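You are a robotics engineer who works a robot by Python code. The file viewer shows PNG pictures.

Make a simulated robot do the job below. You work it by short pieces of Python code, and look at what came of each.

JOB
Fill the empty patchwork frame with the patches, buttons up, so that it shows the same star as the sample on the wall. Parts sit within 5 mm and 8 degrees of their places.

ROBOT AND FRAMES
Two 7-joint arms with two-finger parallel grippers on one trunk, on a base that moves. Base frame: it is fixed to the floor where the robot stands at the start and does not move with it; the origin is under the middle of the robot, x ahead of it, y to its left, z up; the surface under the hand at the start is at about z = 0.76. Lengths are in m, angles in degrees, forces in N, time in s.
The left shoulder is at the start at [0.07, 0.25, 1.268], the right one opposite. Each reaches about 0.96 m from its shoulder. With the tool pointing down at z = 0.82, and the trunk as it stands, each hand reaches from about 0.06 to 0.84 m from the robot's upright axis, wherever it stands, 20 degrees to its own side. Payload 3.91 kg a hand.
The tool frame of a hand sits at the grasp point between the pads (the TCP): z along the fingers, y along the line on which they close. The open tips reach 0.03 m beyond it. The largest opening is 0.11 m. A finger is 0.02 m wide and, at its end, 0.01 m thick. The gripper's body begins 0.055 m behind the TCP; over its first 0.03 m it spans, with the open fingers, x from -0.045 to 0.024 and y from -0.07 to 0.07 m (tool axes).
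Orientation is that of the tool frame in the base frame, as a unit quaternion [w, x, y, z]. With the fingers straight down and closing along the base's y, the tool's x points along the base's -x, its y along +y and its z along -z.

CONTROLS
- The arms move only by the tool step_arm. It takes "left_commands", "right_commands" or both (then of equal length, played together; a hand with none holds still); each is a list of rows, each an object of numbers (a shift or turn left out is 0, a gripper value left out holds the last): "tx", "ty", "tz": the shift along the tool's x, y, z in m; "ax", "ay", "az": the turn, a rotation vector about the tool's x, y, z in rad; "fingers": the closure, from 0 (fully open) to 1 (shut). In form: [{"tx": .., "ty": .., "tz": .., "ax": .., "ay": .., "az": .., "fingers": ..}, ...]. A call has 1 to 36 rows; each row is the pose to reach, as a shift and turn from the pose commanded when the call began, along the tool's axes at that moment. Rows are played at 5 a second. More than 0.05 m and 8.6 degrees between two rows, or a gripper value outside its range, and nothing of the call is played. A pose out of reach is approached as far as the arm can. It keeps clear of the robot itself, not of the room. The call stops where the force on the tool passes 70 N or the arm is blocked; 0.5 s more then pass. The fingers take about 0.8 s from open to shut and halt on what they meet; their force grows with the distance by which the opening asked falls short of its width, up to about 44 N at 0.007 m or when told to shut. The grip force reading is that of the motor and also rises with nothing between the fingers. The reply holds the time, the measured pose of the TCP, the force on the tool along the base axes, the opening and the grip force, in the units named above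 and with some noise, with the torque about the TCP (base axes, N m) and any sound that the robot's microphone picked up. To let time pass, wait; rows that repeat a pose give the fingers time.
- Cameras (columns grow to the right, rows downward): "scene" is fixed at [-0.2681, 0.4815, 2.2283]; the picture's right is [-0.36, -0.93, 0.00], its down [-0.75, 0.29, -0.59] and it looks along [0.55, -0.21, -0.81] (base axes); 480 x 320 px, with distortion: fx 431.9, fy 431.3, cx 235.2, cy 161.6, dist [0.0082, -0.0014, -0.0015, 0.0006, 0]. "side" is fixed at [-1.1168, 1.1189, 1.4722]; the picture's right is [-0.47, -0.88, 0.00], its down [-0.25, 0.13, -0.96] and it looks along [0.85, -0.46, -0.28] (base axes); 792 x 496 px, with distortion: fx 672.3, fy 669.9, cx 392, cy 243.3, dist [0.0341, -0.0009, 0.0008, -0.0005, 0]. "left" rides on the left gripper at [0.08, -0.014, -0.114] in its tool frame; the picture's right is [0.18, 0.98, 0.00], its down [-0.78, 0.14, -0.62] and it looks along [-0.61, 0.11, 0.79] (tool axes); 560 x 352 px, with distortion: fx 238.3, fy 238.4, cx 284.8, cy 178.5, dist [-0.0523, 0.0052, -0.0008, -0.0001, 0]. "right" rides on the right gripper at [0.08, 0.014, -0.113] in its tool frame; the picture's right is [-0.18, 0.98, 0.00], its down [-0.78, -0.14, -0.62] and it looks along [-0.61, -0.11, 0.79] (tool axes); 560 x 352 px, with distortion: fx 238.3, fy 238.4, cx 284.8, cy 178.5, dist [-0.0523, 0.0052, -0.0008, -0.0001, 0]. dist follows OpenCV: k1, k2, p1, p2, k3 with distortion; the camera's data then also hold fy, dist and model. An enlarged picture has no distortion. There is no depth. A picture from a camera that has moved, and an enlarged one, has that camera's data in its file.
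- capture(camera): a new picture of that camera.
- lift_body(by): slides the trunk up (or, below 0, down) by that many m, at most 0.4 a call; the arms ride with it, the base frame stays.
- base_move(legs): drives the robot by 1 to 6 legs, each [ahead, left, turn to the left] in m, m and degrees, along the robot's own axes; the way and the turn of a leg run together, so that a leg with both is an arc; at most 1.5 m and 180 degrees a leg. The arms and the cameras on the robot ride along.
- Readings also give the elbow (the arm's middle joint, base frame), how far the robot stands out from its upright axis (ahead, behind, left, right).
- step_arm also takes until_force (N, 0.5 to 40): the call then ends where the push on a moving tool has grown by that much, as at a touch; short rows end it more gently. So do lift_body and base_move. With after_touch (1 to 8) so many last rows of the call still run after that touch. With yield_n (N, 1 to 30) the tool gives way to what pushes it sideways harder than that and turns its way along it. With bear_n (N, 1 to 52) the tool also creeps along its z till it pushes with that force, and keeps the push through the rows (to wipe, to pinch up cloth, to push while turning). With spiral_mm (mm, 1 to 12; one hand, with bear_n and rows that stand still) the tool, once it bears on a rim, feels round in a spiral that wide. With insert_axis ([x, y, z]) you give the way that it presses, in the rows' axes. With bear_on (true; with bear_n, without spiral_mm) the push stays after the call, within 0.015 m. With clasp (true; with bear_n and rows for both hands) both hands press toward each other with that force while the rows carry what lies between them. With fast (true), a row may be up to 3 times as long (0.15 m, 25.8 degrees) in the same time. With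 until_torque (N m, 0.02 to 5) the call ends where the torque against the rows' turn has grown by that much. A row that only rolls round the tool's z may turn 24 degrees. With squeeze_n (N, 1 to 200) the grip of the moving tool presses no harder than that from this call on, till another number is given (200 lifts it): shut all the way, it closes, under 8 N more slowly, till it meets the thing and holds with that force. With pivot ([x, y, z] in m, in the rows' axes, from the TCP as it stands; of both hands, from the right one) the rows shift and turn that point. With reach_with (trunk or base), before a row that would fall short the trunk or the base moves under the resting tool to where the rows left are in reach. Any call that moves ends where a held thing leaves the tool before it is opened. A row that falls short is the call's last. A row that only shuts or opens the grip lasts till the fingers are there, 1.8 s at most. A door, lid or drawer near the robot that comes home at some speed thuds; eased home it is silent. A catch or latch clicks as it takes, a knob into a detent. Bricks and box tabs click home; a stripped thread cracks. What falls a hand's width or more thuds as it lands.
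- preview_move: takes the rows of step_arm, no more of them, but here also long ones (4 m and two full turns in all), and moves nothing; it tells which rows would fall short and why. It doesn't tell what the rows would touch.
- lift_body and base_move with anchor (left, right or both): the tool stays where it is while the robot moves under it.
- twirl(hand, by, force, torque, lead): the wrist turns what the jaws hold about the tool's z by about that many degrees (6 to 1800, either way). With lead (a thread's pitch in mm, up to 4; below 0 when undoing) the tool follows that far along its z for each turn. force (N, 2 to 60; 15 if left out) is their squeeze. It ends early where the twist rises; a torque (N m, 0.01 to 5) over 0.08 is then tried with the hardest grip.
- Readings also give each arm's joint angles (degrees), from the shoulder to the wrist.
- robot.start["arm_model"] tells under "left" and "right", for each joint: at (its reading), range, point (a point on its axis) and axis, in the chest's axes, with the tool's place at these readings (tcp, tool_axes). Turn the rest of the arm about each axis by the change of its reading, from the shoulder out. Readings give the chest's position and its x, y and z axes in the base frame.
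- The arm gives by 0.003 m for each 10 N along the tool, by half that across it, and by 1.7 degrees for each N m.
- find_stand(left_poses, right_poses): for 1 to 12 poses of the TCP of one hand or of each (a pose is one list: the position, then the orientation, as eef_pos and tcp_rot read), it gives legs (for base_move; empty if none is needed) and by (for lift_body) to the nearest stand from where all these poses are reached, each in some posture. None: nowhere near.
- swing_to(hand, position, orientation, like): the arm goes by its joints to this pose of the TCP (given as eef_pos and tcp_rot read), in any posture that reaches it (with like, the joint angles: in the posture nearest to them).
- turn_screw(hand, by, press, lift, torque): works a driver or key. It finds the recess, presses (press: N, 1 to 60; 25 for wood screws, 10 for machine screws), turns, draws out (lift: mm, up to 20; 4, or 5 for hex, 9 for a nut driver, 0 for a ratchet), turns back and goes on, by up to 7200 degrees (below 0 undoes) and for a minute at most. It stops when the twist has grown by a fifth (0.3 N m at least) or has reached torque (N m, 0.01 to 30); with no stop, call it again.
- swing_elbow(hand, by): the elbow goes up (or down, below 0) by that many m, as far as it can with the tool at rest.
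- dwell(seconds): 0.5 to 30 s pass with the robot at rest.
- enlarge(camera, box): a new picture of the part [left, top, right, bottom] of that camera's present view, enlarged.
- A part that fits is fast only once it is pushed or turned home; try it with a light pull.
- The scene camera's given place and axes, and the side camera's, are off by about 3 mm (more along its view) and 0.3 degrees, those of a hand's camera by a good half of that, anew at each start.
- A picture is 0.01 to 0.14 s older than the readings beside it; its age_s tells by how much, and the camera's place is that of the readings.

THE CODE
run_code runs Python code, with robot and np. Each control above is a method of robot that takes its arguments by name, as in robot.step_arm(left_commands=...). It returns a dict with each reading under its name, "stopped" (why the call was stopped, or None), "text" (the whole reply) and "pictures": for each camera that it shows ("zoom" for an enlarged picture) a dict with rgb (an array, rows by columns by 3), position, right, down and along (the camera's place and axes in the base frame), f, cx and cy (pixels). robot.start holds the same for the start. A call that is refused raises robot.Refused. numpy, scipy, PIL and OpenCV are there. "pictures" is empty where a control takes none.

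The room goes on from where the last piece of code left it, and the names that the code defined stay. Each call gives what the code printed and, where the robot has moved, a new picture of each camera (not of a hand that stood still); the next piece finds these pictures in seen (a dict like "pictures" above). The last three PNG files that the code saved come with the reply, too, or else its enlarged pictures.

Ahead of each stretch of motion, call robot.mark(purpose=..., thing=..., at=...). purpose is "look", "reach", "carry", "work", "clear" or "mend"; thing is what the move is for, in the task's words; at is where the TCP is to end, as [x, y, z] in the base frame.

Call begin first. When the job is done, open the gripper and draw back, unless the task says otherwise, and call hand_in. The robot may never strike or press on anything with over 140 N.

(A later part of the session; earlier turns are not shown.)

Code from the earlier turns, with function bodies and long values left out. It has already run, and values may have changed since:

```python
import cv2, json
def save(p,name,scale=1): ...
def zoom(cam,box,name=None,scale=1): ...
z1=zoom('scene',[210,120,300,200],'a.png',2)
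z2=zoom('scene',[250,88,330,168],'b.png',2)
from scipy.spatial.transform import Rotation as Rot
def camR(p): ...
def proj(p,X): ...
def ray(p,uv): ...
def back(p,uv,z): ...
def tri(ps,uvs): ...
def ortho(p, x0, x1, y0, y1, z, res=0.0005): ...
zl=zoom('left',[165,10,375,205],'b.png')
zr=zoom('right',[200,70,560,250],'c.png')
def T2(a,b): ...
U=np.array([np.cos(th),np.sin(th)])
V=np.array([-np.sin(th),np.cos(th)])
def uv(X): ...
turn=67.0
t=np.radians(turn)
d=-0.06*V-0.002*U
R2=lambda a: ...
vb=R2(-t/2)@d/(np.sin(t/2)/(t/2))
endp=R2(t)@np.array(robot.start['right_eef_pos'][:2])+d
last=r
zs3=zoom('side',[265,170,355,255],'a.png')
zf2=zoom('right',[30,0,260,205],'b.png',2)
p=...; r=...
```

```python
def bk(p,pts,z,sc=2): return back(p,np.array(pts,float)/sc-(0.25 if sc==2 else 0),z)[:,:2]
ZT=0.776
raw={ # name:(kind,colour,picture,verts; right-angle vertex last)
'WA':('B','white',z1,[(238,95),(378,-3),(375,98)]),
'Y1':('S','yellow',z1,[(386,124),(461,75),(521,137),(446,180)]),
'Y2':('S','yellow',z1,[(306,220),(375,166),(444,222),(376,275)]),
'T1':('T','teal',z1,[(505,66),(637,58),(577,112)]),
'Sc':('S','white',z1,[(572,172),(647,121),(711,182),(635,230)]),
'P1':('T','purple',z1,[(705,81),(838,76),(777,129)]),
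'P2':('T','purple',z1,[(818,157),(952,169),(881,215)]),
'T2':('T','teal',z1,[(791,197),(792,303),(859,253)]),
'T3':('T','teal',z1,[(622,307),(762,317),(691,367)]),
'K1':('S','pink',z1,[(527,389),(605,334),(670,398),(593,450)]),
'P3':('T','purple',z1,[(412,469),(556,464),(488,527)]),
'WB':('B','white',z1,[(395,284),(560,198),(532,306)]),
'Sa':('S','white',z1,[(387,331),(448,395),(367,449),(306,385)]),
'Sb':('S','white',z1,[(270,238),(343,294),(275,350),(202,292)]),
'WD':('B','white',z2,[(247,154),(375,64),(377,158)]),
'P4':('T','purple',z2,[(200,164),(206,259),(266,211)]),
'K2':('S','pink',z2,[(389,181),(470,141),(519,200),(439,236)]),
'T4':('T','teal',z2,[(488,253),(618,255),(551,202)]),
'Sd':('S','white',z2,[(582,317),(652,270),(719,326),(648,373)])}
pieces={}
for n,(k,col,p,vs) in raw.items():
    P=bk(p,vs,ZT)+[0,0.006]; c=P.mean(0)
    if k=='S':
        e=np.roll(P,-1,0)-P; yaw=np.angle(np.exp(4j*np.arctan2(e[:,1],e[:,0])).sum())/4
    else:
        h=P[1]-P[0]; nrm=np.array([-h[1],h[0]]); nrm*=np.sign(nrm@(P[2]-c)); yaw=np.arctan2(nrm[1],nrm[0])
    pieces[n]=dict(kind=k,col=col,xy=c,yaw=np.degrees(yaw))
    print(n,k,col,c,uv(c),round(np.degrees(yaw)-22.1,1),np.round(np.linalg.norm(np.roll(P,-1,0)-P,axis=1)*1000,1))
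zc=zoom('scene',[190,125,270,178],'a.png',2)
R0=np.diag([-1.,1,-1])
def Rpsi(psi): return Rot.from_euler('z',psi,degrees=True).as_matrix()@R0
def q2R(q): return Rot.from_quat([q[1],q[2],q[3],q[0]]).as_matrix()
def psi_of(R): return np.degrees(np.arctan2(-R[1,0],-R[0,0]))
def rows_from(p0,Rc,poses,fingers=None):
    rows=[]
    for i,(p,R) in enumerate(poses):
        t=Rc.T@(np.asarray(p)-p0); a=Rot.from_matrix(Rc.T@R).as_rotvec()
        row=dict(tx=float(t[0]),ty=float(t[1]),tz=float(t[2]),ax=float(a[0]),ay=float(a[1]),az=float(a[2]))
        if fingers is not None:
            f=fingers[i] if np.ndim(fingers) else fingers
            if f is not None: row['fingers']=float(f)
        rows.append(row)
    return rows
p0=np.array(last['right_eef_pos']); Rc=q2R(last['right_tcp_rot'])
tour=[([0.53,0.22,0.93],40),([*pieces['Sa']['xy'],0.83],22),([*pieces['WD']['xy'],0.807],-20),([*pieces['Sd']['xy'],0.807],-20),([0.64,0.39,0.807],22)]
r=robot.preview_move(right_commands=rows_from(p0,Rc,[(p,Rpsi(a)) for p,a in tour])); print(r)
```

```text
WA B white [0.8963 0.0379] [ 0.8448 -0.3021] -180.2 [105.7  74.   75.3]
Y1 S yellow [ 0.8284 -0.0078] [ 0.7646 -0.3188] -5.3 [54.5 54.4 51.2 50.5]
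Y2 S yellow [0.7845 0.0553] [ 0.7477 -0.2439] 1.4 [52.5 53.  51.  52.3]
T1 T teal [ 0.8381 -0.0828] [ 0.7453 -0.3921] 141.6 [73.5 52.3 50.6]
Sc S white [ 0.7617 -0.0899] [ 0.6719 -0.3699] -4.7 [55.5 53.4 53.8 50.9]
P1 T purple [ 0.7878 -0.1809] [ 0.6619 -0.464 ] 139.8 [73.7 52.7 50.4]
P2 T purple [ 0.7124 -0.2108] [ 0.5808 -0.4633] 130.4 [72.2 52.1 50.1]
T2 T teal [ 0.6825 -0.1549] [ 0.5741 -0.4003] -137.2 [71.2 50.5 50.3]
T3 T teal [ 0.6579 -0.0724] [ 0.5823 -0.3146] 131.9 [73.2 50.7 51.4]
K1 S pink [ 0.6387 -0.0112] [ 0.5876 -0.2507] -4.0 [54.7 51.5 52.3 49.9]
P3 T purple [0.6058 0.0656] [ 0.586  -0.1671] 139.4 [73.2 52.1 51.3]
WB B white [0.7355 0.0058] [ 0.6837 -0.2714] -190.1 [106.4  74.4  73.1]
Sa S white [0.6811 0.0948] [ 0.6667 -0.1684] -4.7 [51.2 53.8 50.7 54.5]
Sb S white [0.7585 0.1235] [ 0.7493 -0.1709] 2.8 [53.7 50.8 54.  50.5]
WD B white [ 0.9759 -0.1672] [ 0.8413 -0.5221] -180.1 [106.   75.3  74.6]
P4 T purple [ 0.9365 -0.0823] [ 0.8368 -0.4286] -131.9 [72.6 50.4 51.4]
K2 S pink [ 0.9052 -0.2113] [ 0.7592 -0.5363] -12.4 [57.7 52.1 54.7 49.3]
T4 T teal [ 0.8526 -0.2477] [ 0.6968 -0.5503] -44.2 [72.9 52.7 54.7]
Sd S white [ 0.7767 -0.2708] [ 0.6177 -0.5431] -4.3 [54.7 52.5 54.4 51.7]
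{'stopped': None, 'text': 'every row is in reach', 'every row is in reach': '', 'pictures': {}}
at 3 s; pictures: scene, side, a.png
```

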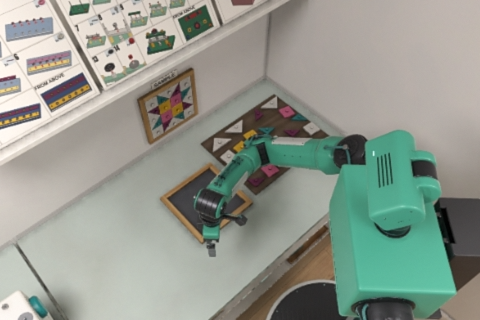

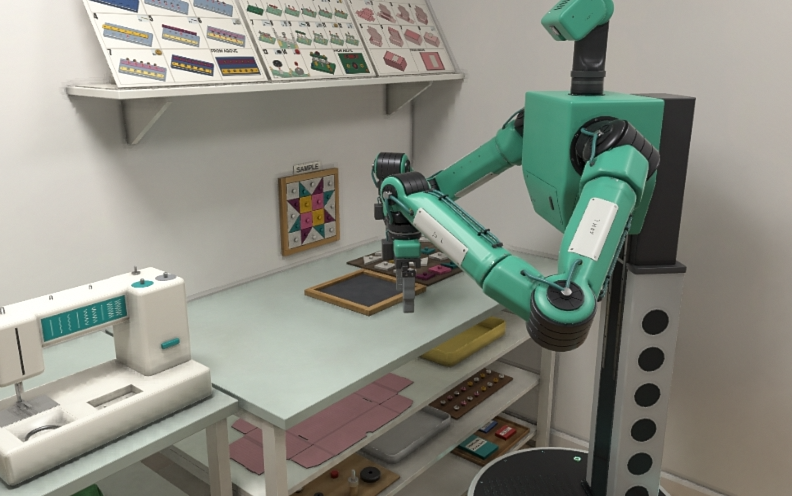

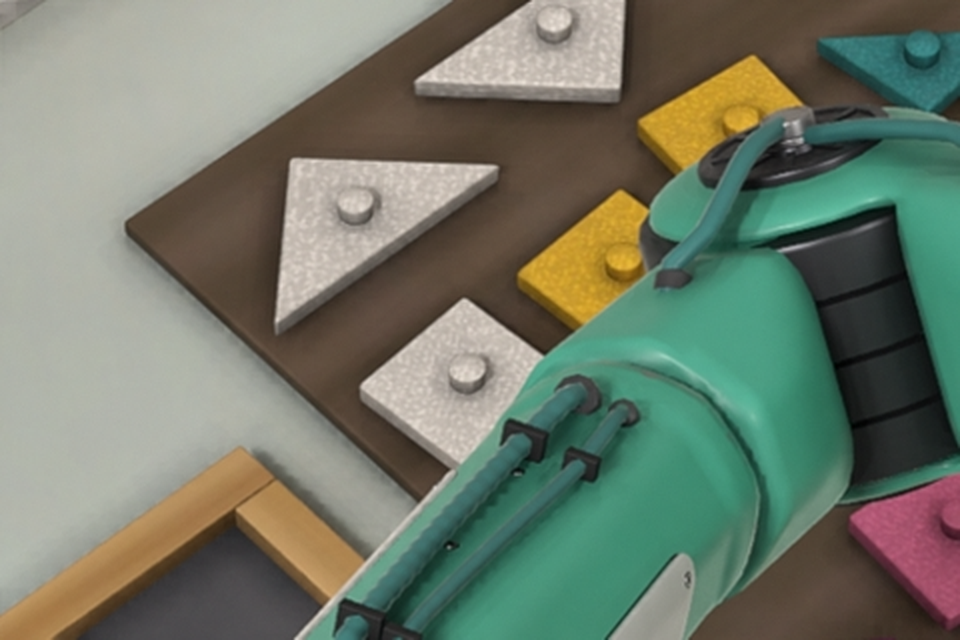

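```python
P=bk(zc,[(275,320),(499,166),(291,158)],ZT)+[0,0.006]; c=P.mean(0); h=P[1]-P[0]; nrm=np.array([-h[1],h[0]]); nrm*=np.sign(nrm@(P[2]-c))
pieces['WC']=dict(kind='B',col='white',xy=c,yaw=np.degrees(np.arctan2(nrm[1],nrm[0]))); print(pieces['WC'],uv(c))
# nominal mount of the right camera (camera axes as rows, in tool axes)
a_=np.array([-0.6050,-0.1090,0.7887]); r_=np.array([-0.1777,0.9841,0.0]); a_-=r_*(a_@r_); a_/=np.linalg.norm(a_); d_=np.cross(a_,r_)
MR=np.stack([r_,d_,a_]); MT=np.array([0.079,0.0143,-0.1133]); print(MR)
def tool_from_cam(p):
    R=camR(p).T@MR
    return p['position']-R@MT,R
def now():
    return tool_from_cam(robot.capture(camera='right')['pictures']['right'])
LOG=[]
def resample(P,A,vmax=0.042,wmax=7.5,ease=(True,True),nmin=2):
    # P dense path, A dense yaw; rows with eased speed
    ds=np.maximum(np.linalg.norm(np.diff(P,axis=0),axis=1)/vmax,np.abs(np.diff(A))/wmax)+1e-9
    s=np.r_[0,np.cumsum(ds)]; Ltot=s[-1]
    for n in range(nmin,37):
        k=np.arange(n); w=np.ones(n)
        if ease[0]: w=np.minimum(w,np.interp(k,[0,1,2,3],[0.28,0.5,0.8,1]))
        if ease[1]: w=np.minimum(w,np.interp(n-1-k,[0,1,2,3,4],[0.18,0.35,0.6,0.85,1]))
        if w.sum()>=Ltot: break
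    t=np.cumsum(w)/w.sum()*Ltot
    return np.stack([np.interp(t,s,P[:,i]) for i in range(3)],1),np.interp(t,s,A)
def play(ps,As,fingers=None,**kw):
    global last
    p0,Rc=now()
    rows=rows_from(p0,Rc,[(p,Rpsi(a)) for p,a in zip(ps,As)],fingers)
    r=robot.step_arm(right_commands=rows,**kw); last=r
    p1,R1=now()
    LOG.append(dict(aim=np.array(ps[-1]),psi=As[-1],cam=p1,camR=R1,read=np.array(r['right_eef_pos']),q=r['right_tcp_rot']))
    print('t',r['time_s'],'rows',len(rows),'stop:',r['stopped'],'| cam-aim mm',np.round((p1-ps[-1])*1000,2),'read-aim',np.round((np.array(r['right_eef_pos'])-ps[-1])*1000,1),'rot err',np.round(Rot.from_matrix(R1@Rpsi(As[-1]).T).as_rotvec(degrees=True),2))
    print('   F',r['right_wrist_force'],'w',r['right_grip_width'],'gf',r['right_grasp_force'],'elbow uv',uv(r['right_elbow']),r['right_elbow'][2],'J',r['right_joint angles'],'chest z',r['chest position'][2])
    return r
OPEN=1-0.030/0.11
p0,Rc=now(); print(p0,psi_of(Rc),Rot.from_matrix(Rc@Rpsi(psi_of(Rc)).T).as_rotvec(degrees=True))
p1=np.array([0.545,0.215,0.94]); s=np.linspace(0,1,100)
ps,As=resample(p0+s[:,None]*(p1-p0),psi_of(Rc)+s*(38-psi_of(Rc)))
robot.mark(purpose='reach',thing='white square patch',at=[float(x) for x in p1])
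r=play(ps,As,np.linspace(0,OPEN,len(ps)+1)[1:]); print(r['text'])
```

```text
{'kind': 'B', 'col': 'white', 'xy': array([0.8437, 0.135 ]), 'yaw': np.float64(20.794559469543522)} [ 0.8325 -0.1923]
[[-0.1777  0.9841  0.    ]
 [-0.7762 -0.1402 -0.6148]
 [-0.605  -0.1092  0.7887]]
[0.3352 0.3334 0.9974] 67.2615948407247 [-0.0745 -0.0296 -0.    ]
t 6.4 rows 10 stop: None | cam-aim mm [ 0.09 -2.2   0.59] read-aim [-0.7 -1.5  1.6] rot err [ 0.15 -0.07  0.02]
   F [-0.2, 0.3, 0.7] w 0.0301 gf 0.0 elbow uv [ 0.5608 -0.3751] 1.1645 J [40.9, 71.1, -56.0, 119.7, 70.8, -85.4, 74.0] chest z 1.2695
time_s: 6.4
left_eef_pos: [-0.0362, 0.5058, 1.0206]
left_tcp_rot: [-0.001, -0.553, 0.833, -0.001]
left_wrist_force: [0.2, 0.5, 0.3]
left_wrist_torque: [-0.01, 0.01, 0.0]
left_grip_width: 0.11
left_grasp_force: 0.0
left_joint angles: [41.3, 45.7, -37.5, 118.7, 66.1, -115.1, 52.4]
left_elbow: [-0.3591, 0.3993, 1.0635]
right_eef_pos: [0.5443, 0.2135, 0.9416]
right_tcp_rot: [0.0, -0.326, 0.945, 0.002]
right_wrist_force: [-0.2, 0.3, 0.7]
right_wrist_torque: [-0.02, 0.0, -0.01]
right_grip_width: 0.0301
right_grasp_force: 0.0
right_joint angles: [40.9, 71.1, -56.0, 119.7, 70.8, -85.4, 74.0]
right_elbow: [0.6607, -0.1366, 1.1645]
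right joints allow a turn about the tool's z of: [100.0, -240.0]
trunk travel left (down, up): [-0.703, 0.237]
robot x, y, heading: [0.0229, -0.0566, 67.3]
stands out: [0.554, 0.29, 0.613, 0.704]
chest position: [0.0233, -0.0531, 1.2695]
chest axes: [[0.3878, 0.9217, -0.003], [-0.9217, 0.3878, 0.0004], [0.0015, 0.0026, 1.0]]
at 6 s; pictures: scene, right, side
```

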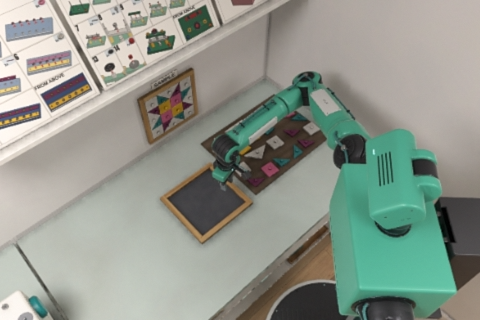

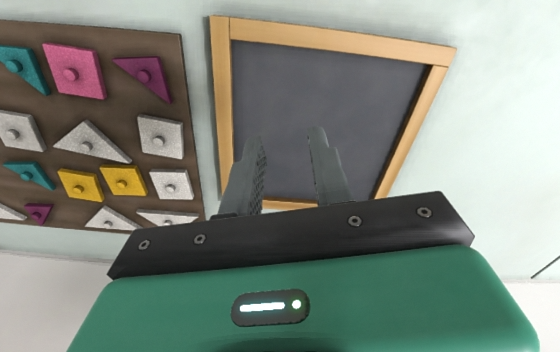

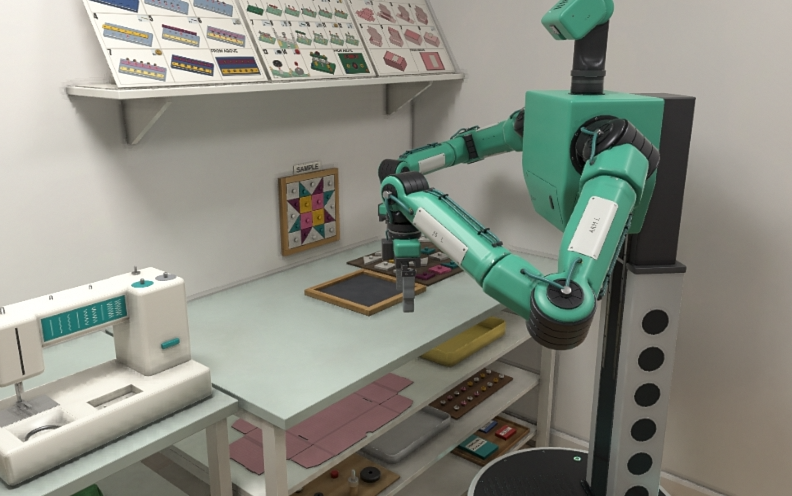

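```python
def mosaic(box,zf=4,cam='right'):
    base=robot.capture(camera=cam)['pictures'][cam]
    H,W=base['rgb'].shape[:2]
    l,t,r_,b=[float(x) for x in box]; l=max(l,0);t=max(t,0);r_=min(r_,W);b=min(b,H)
    tw,thh=W/zf,H/zf
    nx=max(1,int(np.ceil((r_-l-tw)/(tw*0.85)))+1); ny=max(1,int(np.ceil((b-t-thh)/(thh*0.85)))+1)
    xs=np.linspace(l,r_-tw,nx) if nx>1 else [np.clip((l+r_-tw)/2,0,W-tw)]; ys=np.linspace(t,b-thh,ny) if ny>1 else [np.clip((t+b-thh)/2,0,H-thh)]
    tiles=[zoom(cam,[int(x),int(y),int(x)+int(tw),int(y)+int(thh)]) for y in ys for x in xs]
    f=base['f']*zf
    ext=np.array([[(-z['cx'])/z['f'],(-z['cy'])/z['f'],(z['rgb'].shape[1]-1-z['cx'])/z['f'],(z['rgb'].shape[0]-1-z['cy'])/z['f']] for z in tiles])
    x0,y0=ext[:,0].min(),ext[:,1].min(); x1,y1=ext[:,2].max(),ext[:,3].max()
    Wm,Hm=int((x1-x0)*f),int((y1-y0)*f); cx,cy=-x0*f,-y0*f
    acc=np.zeros((Hm,Wm,3),np.float32); wt=np.zeros((Hm,Wm),np.float32)
    for z in tiles:
        s=f/z['f']; M=np.array([[s,0,cx-s*z['cx']],[0,s,cy-s*z['cy']]])
        h,w=z['rgb'].shape[:2]
        ww=np.minimum.outer(np.minimum(np.arange(h),np.arange(h)[::-1]),np.minimum(np.arange(w),np.arange(w)[::-1])).astype(np.float32); ww=np.clip(ww-2,0,25)
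        im=cv2.warpAffine(z['rgb'].astype(np.float32),M,(Wm,Hm),flags=cv2.INTER_CUBIC,borderMode=cv2.BORDER_REPLICATE); w2=cv2.warpAffine(ww,M,(Wm,Hm))
        acc+=im*w2[...,None]; wt+=w2
    rgb=np.clip(acc/np.maximum(wt,1e-6)[...,None],0,255).astype(np.uint8)
    z=tiles[0]
    return dict(rgb=rgb,valid=wt>0.5,position=np.array(z['position']),right=z['right'],down=z['down'],along=z['along'],f=f,cx=cx,cy=cy)
import time; t0=time.time()
m1=mosaic([0,0,470,240],4); print(time.time()-t0,m1['rgb'].shape)
save(m1,'a.png')
zz=zoom('right',[110,95,203,175],'b.png',2)
```

```text
15.808875322341919 (1063, 2056, 3)
at 6 s; pictures: b.png
```

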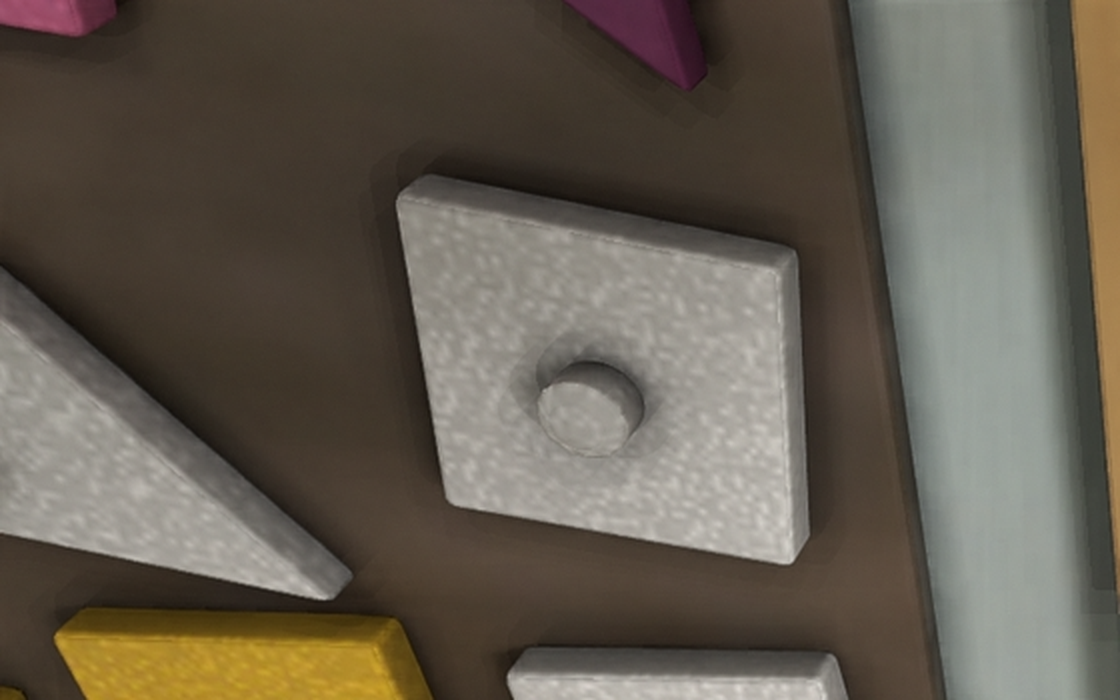

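View /workdir/runs/start0/a.png

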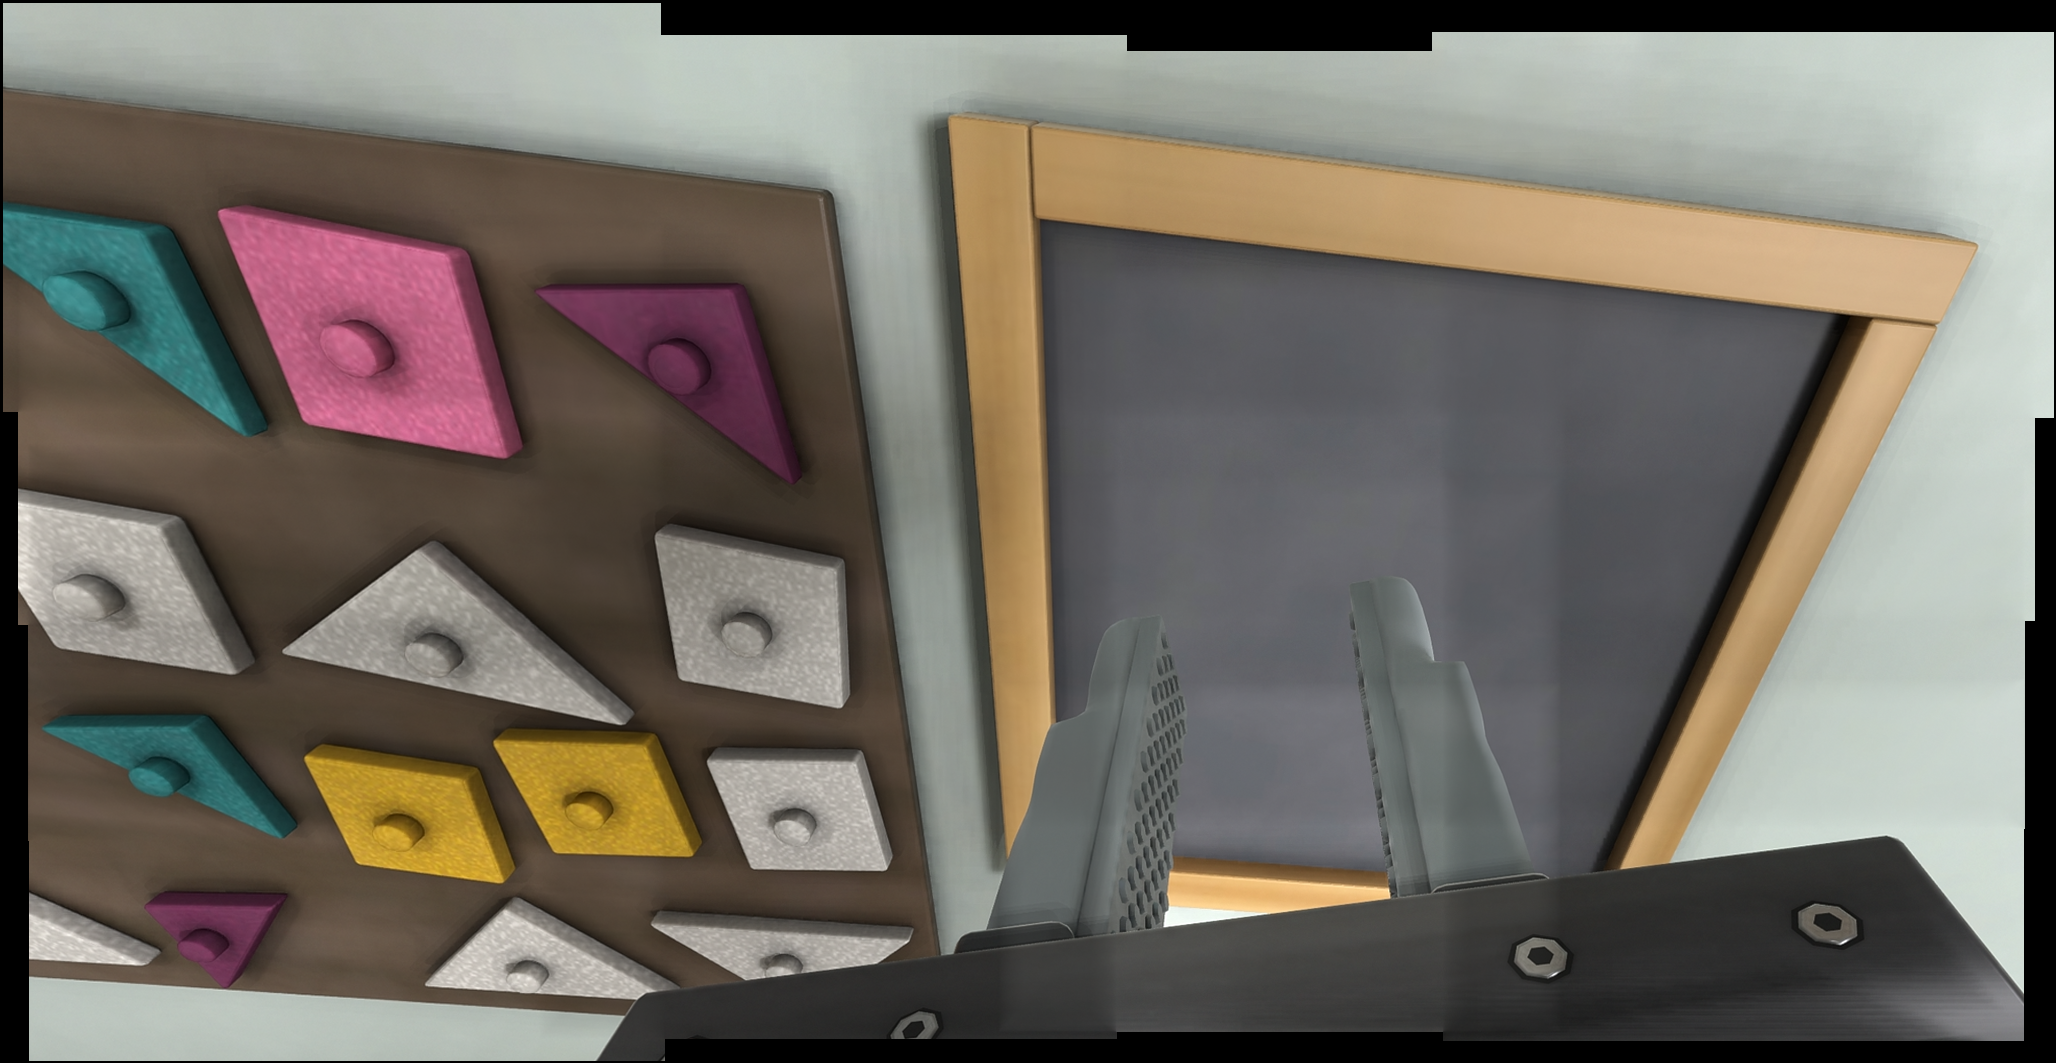

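```python
lib=r'''
import numpy as np, cv2
from scipy.ndimage import gaussian_filter1d, map_coordinates
from scipy.spatial.transform import Rotation as Rot
from scipy.optimize import least_squares
from PIL import Image
def rot2(a):
    a=np.radians(a); return np.array([[np.cos(a),-np.sin(a)],[np.sin(a),np.cos(a)]])
def shape(kind,G):
    if kind=='S': h=G['sS']/2; return np.array([[h,-h],[h,h],[-h,h],[-h,-h]])
    h=G['sT' if kind=='T' else 'sB']/2**.5
    return np.array([[2*h/3,0],[-h/3,h],[-h/3,-h]])
def prism_edges(P,z0,z1,rho,T=None,inner=False,rho0=None):
    # P CCW polygon; per side: bevel axes (A,B), outward normal, radius for the top and the bottom edge
    out=[]
    if rho0 is None: rho0=rho
    for i in range(len(P)):
        a,b=P[i],P[(i+1)%len(P)]; d=(b-a)/np.linalg.norm(b-a); n=np.array([d[1],-d[0]])*(-1 if inner else 1)
        E={'n':np.r_[n,0],'up':np.array([0,0,1.]),'t':(np.r_[a-rho*n,z1-rho],np.r_[b-rho*n,z1-rho],rho),'b':(np.r_[a-rho0*n,z0+rho0],np.r_[b-rho0*n,z0+rho0],rho0)}
        if T is not None:
            R,t=T; E={'n':R@E['n'],'up':R@E['up'],'t':(R@E['t'][0]+t,R@E['t'][1]+t,rho),'b':(R@E['b'][0]+t,R@E['b'][1]+t,rho0)}
        out.append(E)
    return out
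def sil_plane(E,w,C):
    A,B,rho=E[w]; m=np.cross(B-A,A-C); m/=np.linalg.norm(m)
    o=E['n']+(E['up'] if w=='t' else -E['up'])
    if m@o<0: m=-m
    return A,B,rho,m
def pj(m,C,R,X):
    c=(X-C)@R.T; return np.stack([m['f']*c[...,0]/c[...,2]+m['cx'],m['f']*c[...,1]/c[...,2]+m['cy']],-1)
def feat(m,col):
    F=m.setdefault('feat',{})
    if col not in F:
        I=cv2.GaussianBlur(m['rgb'].astype(np.float32),(0,0),0.7); r,g,b=I[...,0],I[...,1],I[...,2]; s=r+g+b+30
        F[col]={'white':lambda:np.clip(b,0,105)/60-(r-b)/s*6,'yellow':lambda:np.clip((r+g-2*b)/s,0,0.8)*2,'pink':lambda:np.clip((r-g)/s,0,0.2)*6,'purple':lambda:np.clip((r+b-2*g)/s,-1,0.4)*3,'teal':lambda:np.clip((g-r)/s,-1,0.2)*4,'wood':lambda:np.clip((r-b)/s,-1,0.17)*6,'rgb':lambda:I}[col]()
    return F[col]
def find_edge(m,C,R,E,w,col,win,mask=None,step=14,trim=0.004,thr=None):
    A,B,rho,mm=sil_plane(E,w,C); d=(B-A)/np.linalg.norm(B-A)
    A2=A+rho*mm+trim*d; B2=B+rho*mm-trim*d
    s=np.linspace(0,1,200)[:,None]; X=A2+s*(B2-A2); ok=((X-C)@R[2])>0.03
    uv=pj(m,C,R,X); H,W=m['rgb'].shape[:2]
    ok&=(uv[:,0]>0)&(uv[:,0]<W)&(uv[:,1]>0)&(uv[:,1]<H)
    if ok.sum()<3: return np.zeros((0,2))
    a,b=uv[ok][0],uv[ok][-1]; L=np.linalg.norm(b-a); t=(b-a)/L; n=np.array([-t[1],t[0]])
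    if n@(pj(m,C,R,X[ok][0]+0.001*mm)-a)<0: n=-n
    k=max(2,int(L/step)); cs=a+t*((np.arange(k)+.5)/k*L)[:,None]
    off=np.arange(-win-4,win+4.01,0.5); tt=np.linspace(-step/2,step/2,9)
    Q=cs[:,None,None]+n*off[None,:,None,None]+t*tt[None,None,:,None]
    qx=Q[...,0].reshape(k,-1).astype(np.float32); qy=Q[...,1].reshape(k,-1).astype(np.float32)
    val=m.get('valid',np.ones((H,W),bool))
    if mask is not None: val=val&mask
    good=cv2.remap(val.astype(np.uint8),qx,qy,cv2.INTER_NEAREST).min(1)>0
    pr=cv2.remap(feat(m,col),qx,qy,cv2.INTER_LINEAR).reshape(k,len(off),9,-1).mean(2)
    g=gaussian_filter1d(pr,1.6,axis=1,order=1,mode='nearest')*2
    g=np.linalg.norm(g,axis=2) if col=='rgb' else -g[...,0]
    if thr is None: thr=2.0 if col=='rgb' else 0.06
    pts=[]
    for i in range(k):
        if not good[i]: continue
        j=8+np.argmax(g[i,8:-8])
        if g[i,j]<thr or g[i,j]<g[i,j-1] or g[i,j]<g[i,j+1]: continue
        dj=0.5*(g[i,j-1]-g[i,j+1])/(g[i,j-1]-2*g[i,j]+g[i,j+1]-1e-9)
        pts.append(cs[i]+n*(off[j]+0.5*dj))
    return np.array(pts).reshape(-1,2)
def rays(m,pts):
    d=np.c_[(pts-[m['cx'],m['cy']])/m['f'],np.ones(len(pts))]; return d/np.linalg.norm(d,axis=1,keepdims=True)
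def edge_res(E,w,C,R,dc):
    A,B,rho,mm=sil_plane(E,w,C); D=dc@R; e=(B-A)/np.linalg.norm(B-A)
    v=A-C; v=v-e*(v@e); r=np.linalg.norm(v); v/=r
    return ((D@mm)/(D@v)*r-rho)*1000
def which(E,C): return 'b' if E['n']@(C-E['t'][0])>0 else 't'
def graze(E,C):
    A,B,_=E['t']; e=(B-A)/np.linalg.norm(B-A); v=C-A; v=v-e*(v@e); return (E['n']@v)/np.linalg.norm(v)
'''
open('lib.py','w').write(lib); exec(lib)
G=dict(ztab=0.762,ztray=0.768,th=0.008,zfl=0.770,zrim=0.778,Fin=0.110,Fout=0.130,rho=0.0008,rhoF=0.001,sS=0.053,sT=0.052,sB=0.0745,fx=0.590,fy=0.285,fyaw=21.0)
def piece_E(kind,x,y,yaw,z0,G): return prism_edges(shape(kind,G)@rot2(yaw).T+[x,y],z0,z0+G['th'],G['rho'])
def frame_E(G):
    sq=np.array([[1,-1],[1,1],[-1,1],[-1,-1.]])@rot2(G['fyaw']).T; c=[G['fx'],G['fy']]
    return prism_edges(sq*G['Fin']+c,G['zfl'],G['zrim'],G['rhoF'],inner=True,rho0=0)+prism_edges(sq*G['Fout']+c,G['ztab'],G['zrim'],G['rhoF'])
def draw(im,m,C,R,Es,colr=(0,255,0)):
    for E in Es:
        A,B,rho,mm=sil_plane(E,which(E,C),C); X=np.array([A,B])+rho*mm
        if ((X-C)@R[2]).min()<0.02: continue
        q=(pj(m,C,R,X)*16).astype(int); cv2.line(im,tuple(map(int,q[0])),tuple(map(int,q[1])),colr,1,cv2.LINE_AA,4)
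im=m1['rgb'].copy(); C,R=m1['position'],camR(m1)
draw(im,m1,C,R,frame_E(G))
for n,p in pieces.items(): draw(im,m1,C,R,piece_E(p['kind'],*p['xy'],p['yaw'],G['ztray'],G))
Image.fromarray(im).save('ov.png')
```

```text
at 6 s; pictures: none, as the robot has not moved
```

View /workdir/runs/start0/ov.png

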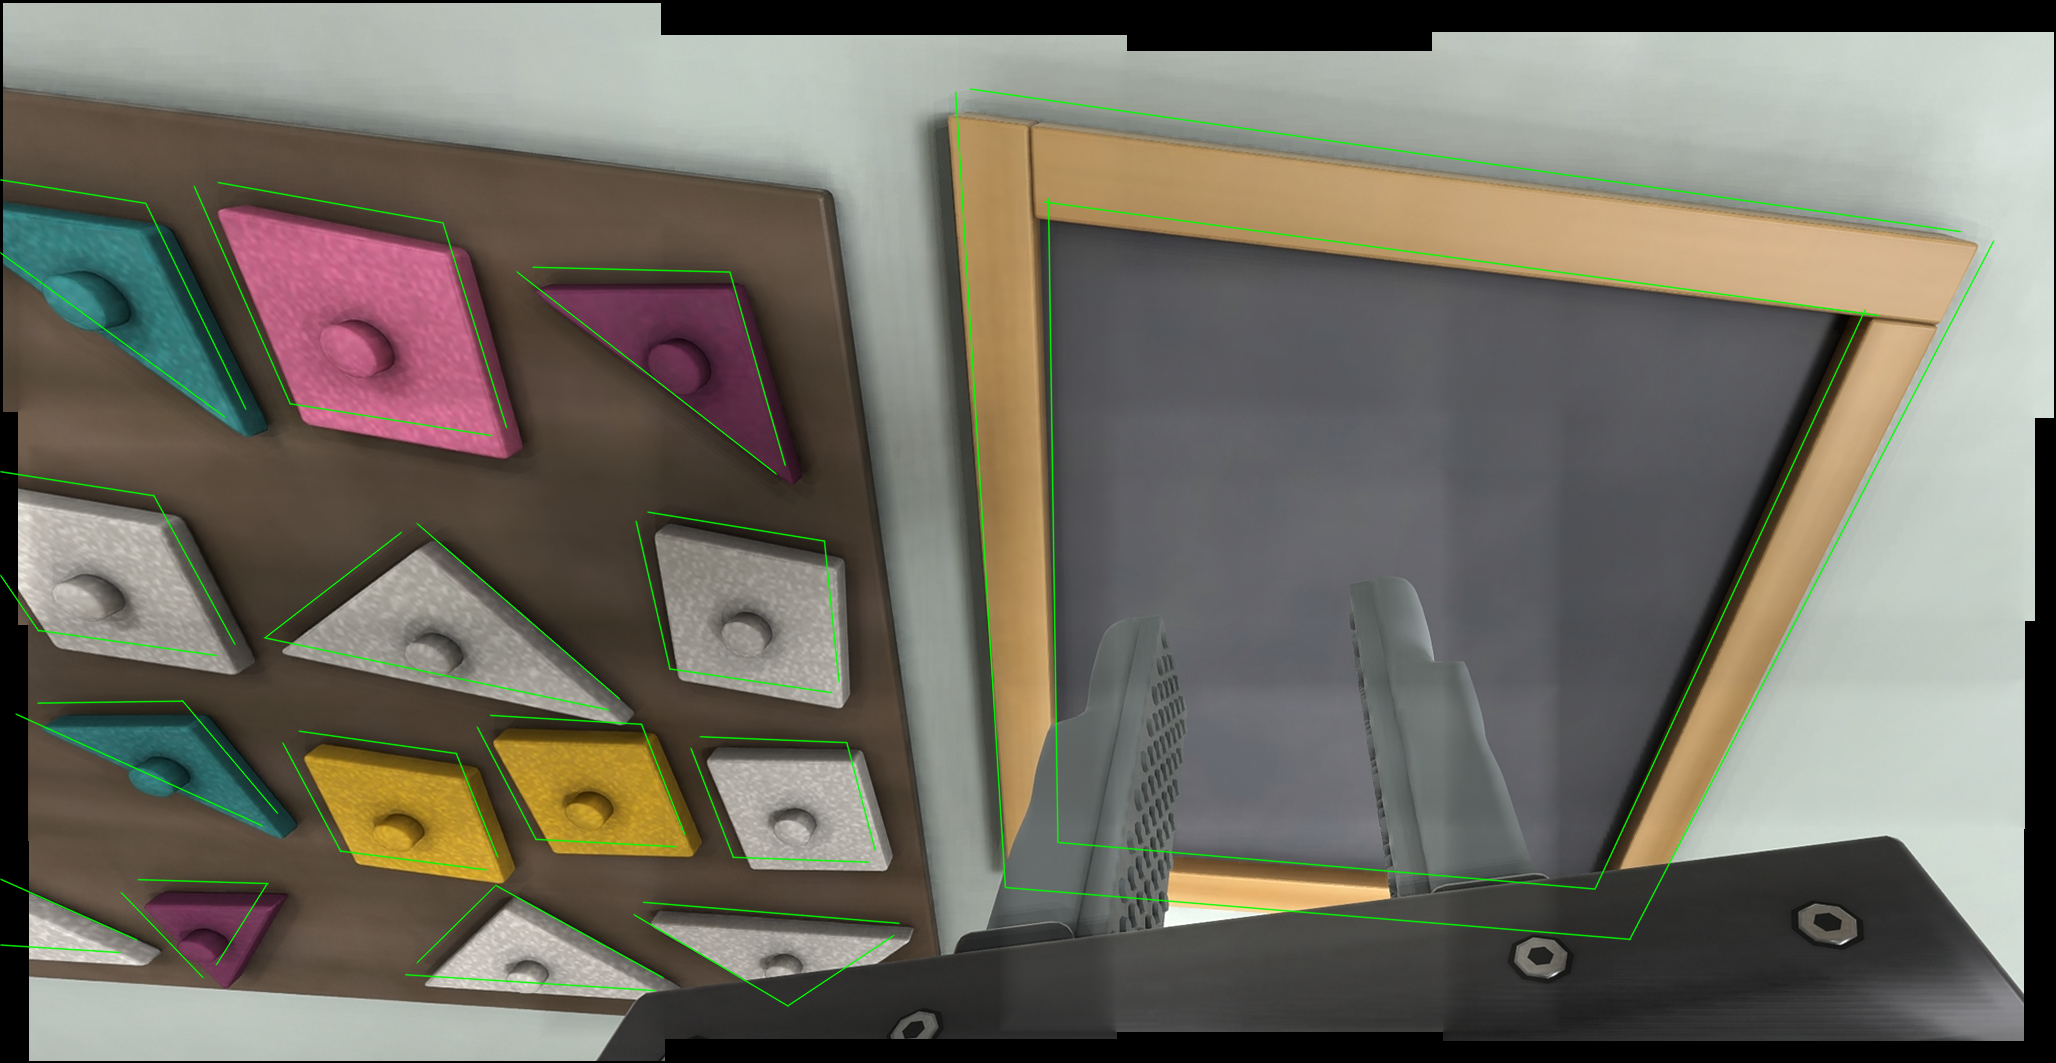

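```python
lib2=r'''
GK=['ztab','ztray','th','zfl','zrim','Fin','Fout','rho','rhoF','sS','sT','sB','fx','fy','fyaw']
X={}; PRI={}; VIEWS={}; OBS={}; OBJ={}
def addp(k,v,sig=None,mean=None):
    X[k]=float(v)
    if sig is not None: PRI[k]=(float(v if mean is None else mean),sig)
def add_view(name,m,w,cam='r'):
    VIEWS[name]=dict(m=m,C=np.array(m['position'],float),R=camR(m),cam=cam,w=w)
    for i in range(6): addp((name,i),0,0.0008 if i<3 else np.radians(0.1))
def view_pose(name,X):
    v=VIEWS[name]; c=v['cam']
    R=v['R']@Rot.from_rotvec([X[name,3],X[name,4],X[name,5]]).as_matrix().T
    C=v['C']+[X[name,0],X[name,1],X[name,2]]+R.T@[X['m'+c,0],X['m'+c,1],X['m'+c,2]]
    R=Rot.from_rotvec([X['m'+c,3],X['m'+c,4],X['m'+c,5]]).as_matrix()@R
    return C,R
def view_tool(name,X):
    v=VIEWS[name]
    R=v['R']@Rot.from_rotvec([X[name,3],X[name,4],X[name,5]]).as_matrix().T
    Rt=R.T@MR; return v['C']+[X[name,0],X[name,1],X[name,2]]-Rt@MT,Rt
def grip_mask(name):
    v=VIEWS[name]; m=v['m']
    if 'mask' in v: return v['mask']
    H,W=m['rgb'].shape[:2]; M=np.ones((H,W),np.uint8); w=v['w']/2
    if v['cam']=='r': Rm,Tm=MR,MT
    else: Rm=MR*[1,-1,1]*np.array([[-1],[1],[1]]); Tm=MT*[1,-1,1]
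    boxes=[(-0.045,0.027,-0.078,0.078,-0.075,-0.052)]
    for s in (1,-1):
        boxes+=[(-0.012,0.012,s*(w-0.0025),s*(w+0.0125),0.0,0.032),(-0.014,0.014,s*(w-0.0025),s*(w+0.019),-0.055,0.009),(-0.017,0.017,s*(w-0.0025),s*(w+0.025),-0.055,-0.04)]
    for b in boxes:
        P=np.array([[x,y,z] for x in b[:2] for y in b[2:4] for z in b[4:]]); c=(P-Tm)@Rm.T; c[:,2]=np.maximum(c[:,2],0.01)
        q=np.c_[m['f']*c[:,0]/c[:,2]+m['cx'],m['f']*c[:,1]/c[:,2]+m['cy']]
        cv2.fillConvexPoly(M,cv2.convexHull(q.astype(np.int32)),0)
    v['mask']=M>0; return v['mask']
def add_obj(name,kind,col,where,x,y,yaw):
    OBJ[name]=dict(kind=kind,col=col,where=where)
    addp((name,0),x,0.02); addp((name,1),y,0.02); addp((name,2),yaw,10)
def obj_E(o,X,vn=None):
    if o=='frame': return frame_E(X)
    d=OBJ[o]
    if d['where']=='hand':   # pose in the upright tool frame (tool turned by R0); z is that of the bottom face
        p,Rt=view_tool(vn,X); Ru=Rt@R0
        Rp=Rot.from_rotvec([X[o,4],X[o,5],0]).as_matrix()@Rot.from_euler('z',X[o,2],degrees=True).as_matrix()
        return prism_edges(shape(d['kind'],X),0,X['th'],X['rho'],T=(Ru@Rp,p+Ru@[X[o,0],X[o,1],X[o,3]]))
    return piece_E(d['kind'],X[o,0],X[o,1],X[o,2],X['ztray'] if d['where']=='tray' else X['zfl'],X)
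def obj_keys(o):
    if o=='frame': return ['ztab','zfl','zrim','Fin','Fout','rhoF','fx','fy','fyaw']
    d=OBJ[o]; k=['th','rho','s'+d['kind']]
    if d['where']=='hand': return k+[(o,i) for i in range(6)]
    return k+['ztray' if d['where']=='tray' else 'zfl']+[(o,i) for i in range(3)]
def group_res(vn,o,X,raw=False):
    C,R=view_pose(vn,X); Es=obj_E(o,X,vn); out=[]
    for i,w,pts,dc,sig in OBS[vn,o]:
        r=edge_res(Es[i],w,C,R,dc); out.append(r if raw else r/sig)
    return out if raw else np.concatenate(out)
def measure(vn,o,win,col=None,extra=None,sides=None):
    v=VIEWS[vn]; m=v['m']; C,R=view_pose(vn,X); Es=obj_E(o,X,vn); L=[]
    c=col or ('wood' if o=='frame' else OBJ[o]['col']); mask=grip_mask(vn)
    if extra is not None: mask=mask&extra
    for i,E in enumerate(Es):
        if sides is not None and i not in sides: continue
        w=which(E,C); gz=graze(E,C)
        if 0<gz<0.10 and c=='rgb': continue
        pts=find_edge(m,C,R,E,w,c,win,mask,step=14 if o!='frame' else 24)
        if len(pts)>=2:
            dist=np.linalg.norm((E['t'][0]+E['t'][1])/2-C)
            L.append((i,w,pts,rays(m,pts),max(0.1,0.05*len(pts)**.5)*max(1,dist/m['f']/0.0002)*(1.6 if w=='b' else 1)))
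    if L: OBS[vn,o]=L
    else: OBS.pop((vn,o),None)
EXTRA=[]
def solve(groups=None,free=None,iters=4,soft=1.0,verbose=False):
    groups=[g for g in (groups or OBS) if g in OBS]
    dep={g:[(g[0],i) for i in range(6)]+[('m'+VIEWS[g[0]]['cam'],i) for i in range(6)]+obj_keys(g[1]) for g in groups}
    keys=list(dict.fromkeys(k for g in groups for k in dep[g] if free is None or free(k))); ix={k:i for i,k in enumerate(keys)}
    eps=lambda k: 1e-3 if (k=='fyaw' or (isinstance(k,tuple) and k[0] in OBJ and k[1]==2)) else 1e-6
    for it in range(iters):
        H=np.zeros((len(keys),)*2); b=np.zeros(len(keys)); cost=0; n=0
        def acc(fun,ks,robust):
            r=fun(); ks=[k for k in ks if k in ix]
            if not ks: return r
            J=np.zeros((len(r),len(ks)))
            for j,k in enumerate(ks):
                e=eps(k); X[k]+=e; J[:,j]=(fun()-r)/e; X[k]-=e
            w=1/(1+(r/(1.5*soft))**2) if robust else np.ones(len(r)); ii=[ix[k] for k in ks]
            H[np.ix_(ii,ii)]+=J.T@(J*w[:,None]); b[ii]+=J.T@(w*r); return r
        for g in groups:
            r=acc(lambda:group_res(*g,X),dep[g],True); cost+=np.minimum(r*r,9).sum(); n+=len(r)
        for fun,ks in EXTRA:
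            if any(k in ix for k in ks): acc(fun,ks,False)
        for k in keys:
            if k in PRI: mu,s=PRI[k]; H[ix[k],ix[k]]+=1/s**2; b[ix[k]]+=(X[k]-mu)/s**2
        D=1/np.sqrt(np.diag(H)); dx=-D*np.linalg.solve(H*D*D[:,None],b*D)
        for k in keys: X[k]+=dx[ix[k]]
    Cov=np.linalg.inv(H*D*D[:,None])*D*D[:,None]
    if verbose: print('rms',round((cost/n)**.5,2),'n',n)
    return {k:Cov[ix[k],ix[k]]**.5 for k in keys}
def overlay(vn,fn='ov.png',objs=None,scale=1):
    m=VIEWS[vn]['m']; im=m['rgb'].copy(); C,R=view_pose(vn,X)
    im[~grip_mask(vn)]//=2
    for (v,o),L in OBS.items():
        if v!=vn: continue
        Es=obj_E(o,X,vn)
        for (i,w,pts,dc,s),r in zip(L,group_res(v,o,X,True)):
            for q,e in zip(pts,r): cv2.circle(im,(int(round(q[0])),int(round(q[1]))),2,(0,255,0) if abs(e)<0.25 else (255,0,0),-1)
    for o in objs or []: draw(im,m,C,R,obj_E(o,X,vn),(0,200,255))
    im=Image.fromarray(im)
    if scale!=1: im=im.resize((int(im.width*scale),int(im.height*scale)),Image.LANCZOS)
    im.save(fn)
def report(vn):
    for (v,o),L in OBS.items():
        if v==vn: print('  ',o,[(l[0],l[1],len(r),round(float(np.median(r)),2),round(float(np.median(abs(r-np.median(r)))),2)) for l,r in zip(L,group_res(v,o,X,True))])
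def showG(sd={}): print({k:(round(X[k]*(1 if k=='fyaw' else 1000),2),round(sd.get(k,0)*(1 if k=='fyaw' else 1000),2)) for k in GK}); print('mount',np.round([X['mr',i]*(1000 if i<3 else 57.3) for i in range(6)],2),np.round([sd.get(('mr',i),0)*(1000 if i<3 else 57.3) for i in range(6)],2))
'''
open('lib2.py','w').write(lib2); exec(lib2)
G.update(fx=0.5925,fy=0.2875,fyaw=21.6,Fin=0.109,Fout=0.129)
for k in GK: addp(k,G[k],{'fyaw':5,'rho':0.0003,'rhoF':0.0003,'th':0.001}.get(k,0.01))
for c in 'rl':
    for i in range(6): addp(('m'+c,i),0,0.0015 if i<3 else np.radians(0.15))
for n,p in pieces.items(): add_obj(n,p['kind'],p['col'],'tray',p['xy'][0]+0.004,p['xy'][1]+0.0065,p['yaw'])
add_view('v1',m1,0.03); add_view('v0',zf2,0.11); add_view('l0',zl,0.11,'l'); add_view('r0',zr,0.11)
vis={'v1':['frame','P3','K1','T3','Sa','WB','Sc','Sb','Y1','Y2','T1','P4','WA','WC'],'v0':['frame','Sa','Sb','P3'],'l0':['frame','P3'],'r0':['frame','P3','T3','T2','P2']}
for win,soft in [(14,15),(8,5),(4,2),(3,1)]:
    for vn,os_ in vis.items():
        for o in os_: measure(vn,o,win)
    sd=solve(soft=soft,verbose=True)
showG(sd)
for vn in vis: print(vn,np.round([X[vn,i]*(1000 if i<3 else 57.3) for i in range(6)],2)); report(vn)
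overlay('v1')
```

```text
rms 0.47 n 658
rms 0.45 n 692
rms 0.4 n 707
rms 0.38 n 708
{'ztab': (np.float64(761.84), np.float64(1.92)), 'ztray': (np.float64(769.18), np.float64(1.69)), 'th': (np.float64(9.45), np.float64(0.36)), 'zfl': (np.float64(767.47), np.float64(1.74)), 'zrim': (np.float64(778.94), np.float64(1.69)), 'Fin': (np.float64(110.74), np.float64(0.47)), 'Fout': (np.float64(129.7), np.float64(0.54)), 'rho': (np.float64(0.7), np.float64(0.29)), 'rhoF': (np.float64(0.89), np.float64(0.3)), 'sS': (np.float64(53.81), np.float64(0.32)), 'sT': (np.float64(52.54), np.float64(0.45)), 'sB': (np.float64(75.35), np.float64(0.58)), 'fx': (np.float64(592.34), np.float64(1.54)), 'fy': (np.float64(285.49), np.float64(1.3)), 'fyaw': (np.float64(21.75), np.float64(0.12))}
mount [-0.04 -0.46 -1.22  0.05  0.1   0.01] [0.99 1.13 1.12 0.09 0.09 0.1 ]
v1 [-0.37  0.67  0.24  0.08  0.06 -0.02]
   frame [(1, 'b', 20, -0.16, 0.02), (2, 't', 33, -0.18, 0.02), (3, 'b', 17, 0.32, 0.01), (5, 't', 23, -0.06, 0.02), (6, 'b', 39, -0.45, 0.02), (7, 't', 23, 0.17, 0.02)]
   P3 [(0, 'b', 11, -0.0, 0.01), (1, 't', 20, 0.03, 0.03), (2, 'b', 12, 0.05, 0.02)]
   K1 [(0, 't', 12, 0.11, 0.01), (1, 'b', 12, 0.11, 0.02), (2, 'b', 14, 0.25, 0.02), (3, 't', 14, 0.05, 0.03)]
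   T3 [(0, 'b', 10, -0.03, 0.02), (1, 't', 15, 0.01, 0.03), (2, 'b', 13, -0.03, 0.01)]
   Sa [(0, 't', 10, -0.1, 0.02), (1, 'b', 8, -0.19, 0.0), (2, 'b', 11, -0.2, 0.01), (3, 't', 9, -0.09, 0.01)]
   WB [(0, 't', 11, 0.0, 0.01), (1, 't', 23, 0.0, 0.01), (2, 'b', 16, -0.01, 0.01)]
   Sc [(0, 't', 11, -0.1, 0.03), (1, 'b', 10, -0.18, 0.03), (2, 'b', 10, -0.23, 0.03), (3, 't', 3, -0.15, 0.01)]
   Sb [(0, 't', 8, -0.11, 0.01), (1, 'b', 6, -0.19, 0.01), (2, 'b', 8, -0.18, 0.03), (3, 't', 7, -0.09, 0.02)]
   Y1 [(0, 't', 9, 0.18, 0.01), (1, 'b', 6, 0.21, 0.07), (2, 'b', 9, 0.36, 0.03), (3, 't', 7, 0.11, 0.02)]
   Y2 [(0, 't', 8, 0.14, 0.0), (1, 'b', 7, 0.28, 0.03), (2, 'b', 9, 0.29, 0.04), (3, 't', 7, 0.14, 0.03)]
   T1 [(0, 'b', 8, -0.02, 0.02), (1, 't', 14, -0.03, 0.01), (2, 'b', 8, -0.05, 0.03)]
   P4 [(0, 't', 6, -0.11, 0.01), (1, 'b', 6, -0.1, 0.01), (2, 'b', 7, -0.07, 0.02)]
   WA [(0, 'b', 3, -0.01, 0.01)]
v0 [ 0.29 -0.58  0.2  -0.02 -0.08 -0.01]
   frame [(0, 'b', 5, -0.29, 0.04), (2, 't', 12, 0.23, 0.08), (3, 'b', 8, -0.06, 0.02), (4, 't', 6, -0.84, 0.01), (5, 't', 2, 0.26, 0.05), (6, 'b', 14, 0.45, 0.13), (7, 't', 10, -0.07, 0.05)]
   Sa [(1, 'b', 2, -0.38, 0.03), (2, 'b', 2, -0.24, 0.04)]
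   Sb [(0, 't', 2, 0.43, 0.0), (1, 'b', 2, -0.38, 0.02), (2, 'b', 2, -0.45, 0.03)]
   P3 [(2, 'b', 4, 0.08, 0.0)]
l0 [ 0.14  0.16 -0.2   0.07 -0.07  0.01]
   frame [(0, 'b', 5, -0.13, 0.02), (1, 'b', 8, 0.67, 0.14), (2, 't', 11, 0.33, 0.03), (3, 'b', 6, 0.61, 0.1), (4, 't', 3, -0.46, 0.04), (5, 't', 8, 0.31, 0.06), (6, 'b', 13, 0.35, 0.1), (7, 't', 4, 0.35, 0.03)]
   P3 [(0, 'b', 3, 0.45, 0.01), (1, 't', 2, 0.09, 0.09)]
r0 [-0.01 -0.21 -0.24 -0.06  0.    0.01]
   frame [(0, 'b', 2, -0.02, 0.05), (2, 't', 2, 0.19, 0.04), (3, 't', 4, 0.4, 0.04), (7, 'b', 5, 0.58, 0.09)]
   T3 [(0, 'b', 2, 0.35, 0.01), (2, 'b', 2, 0.17, 0.0)]
   P3 [(2, 't', 2, -0.23, 0.03)]
   T2 [(2, 'b', 2, 0.0, 0.02)]
at 6 s; pictures: none, as the robot has not moved
```

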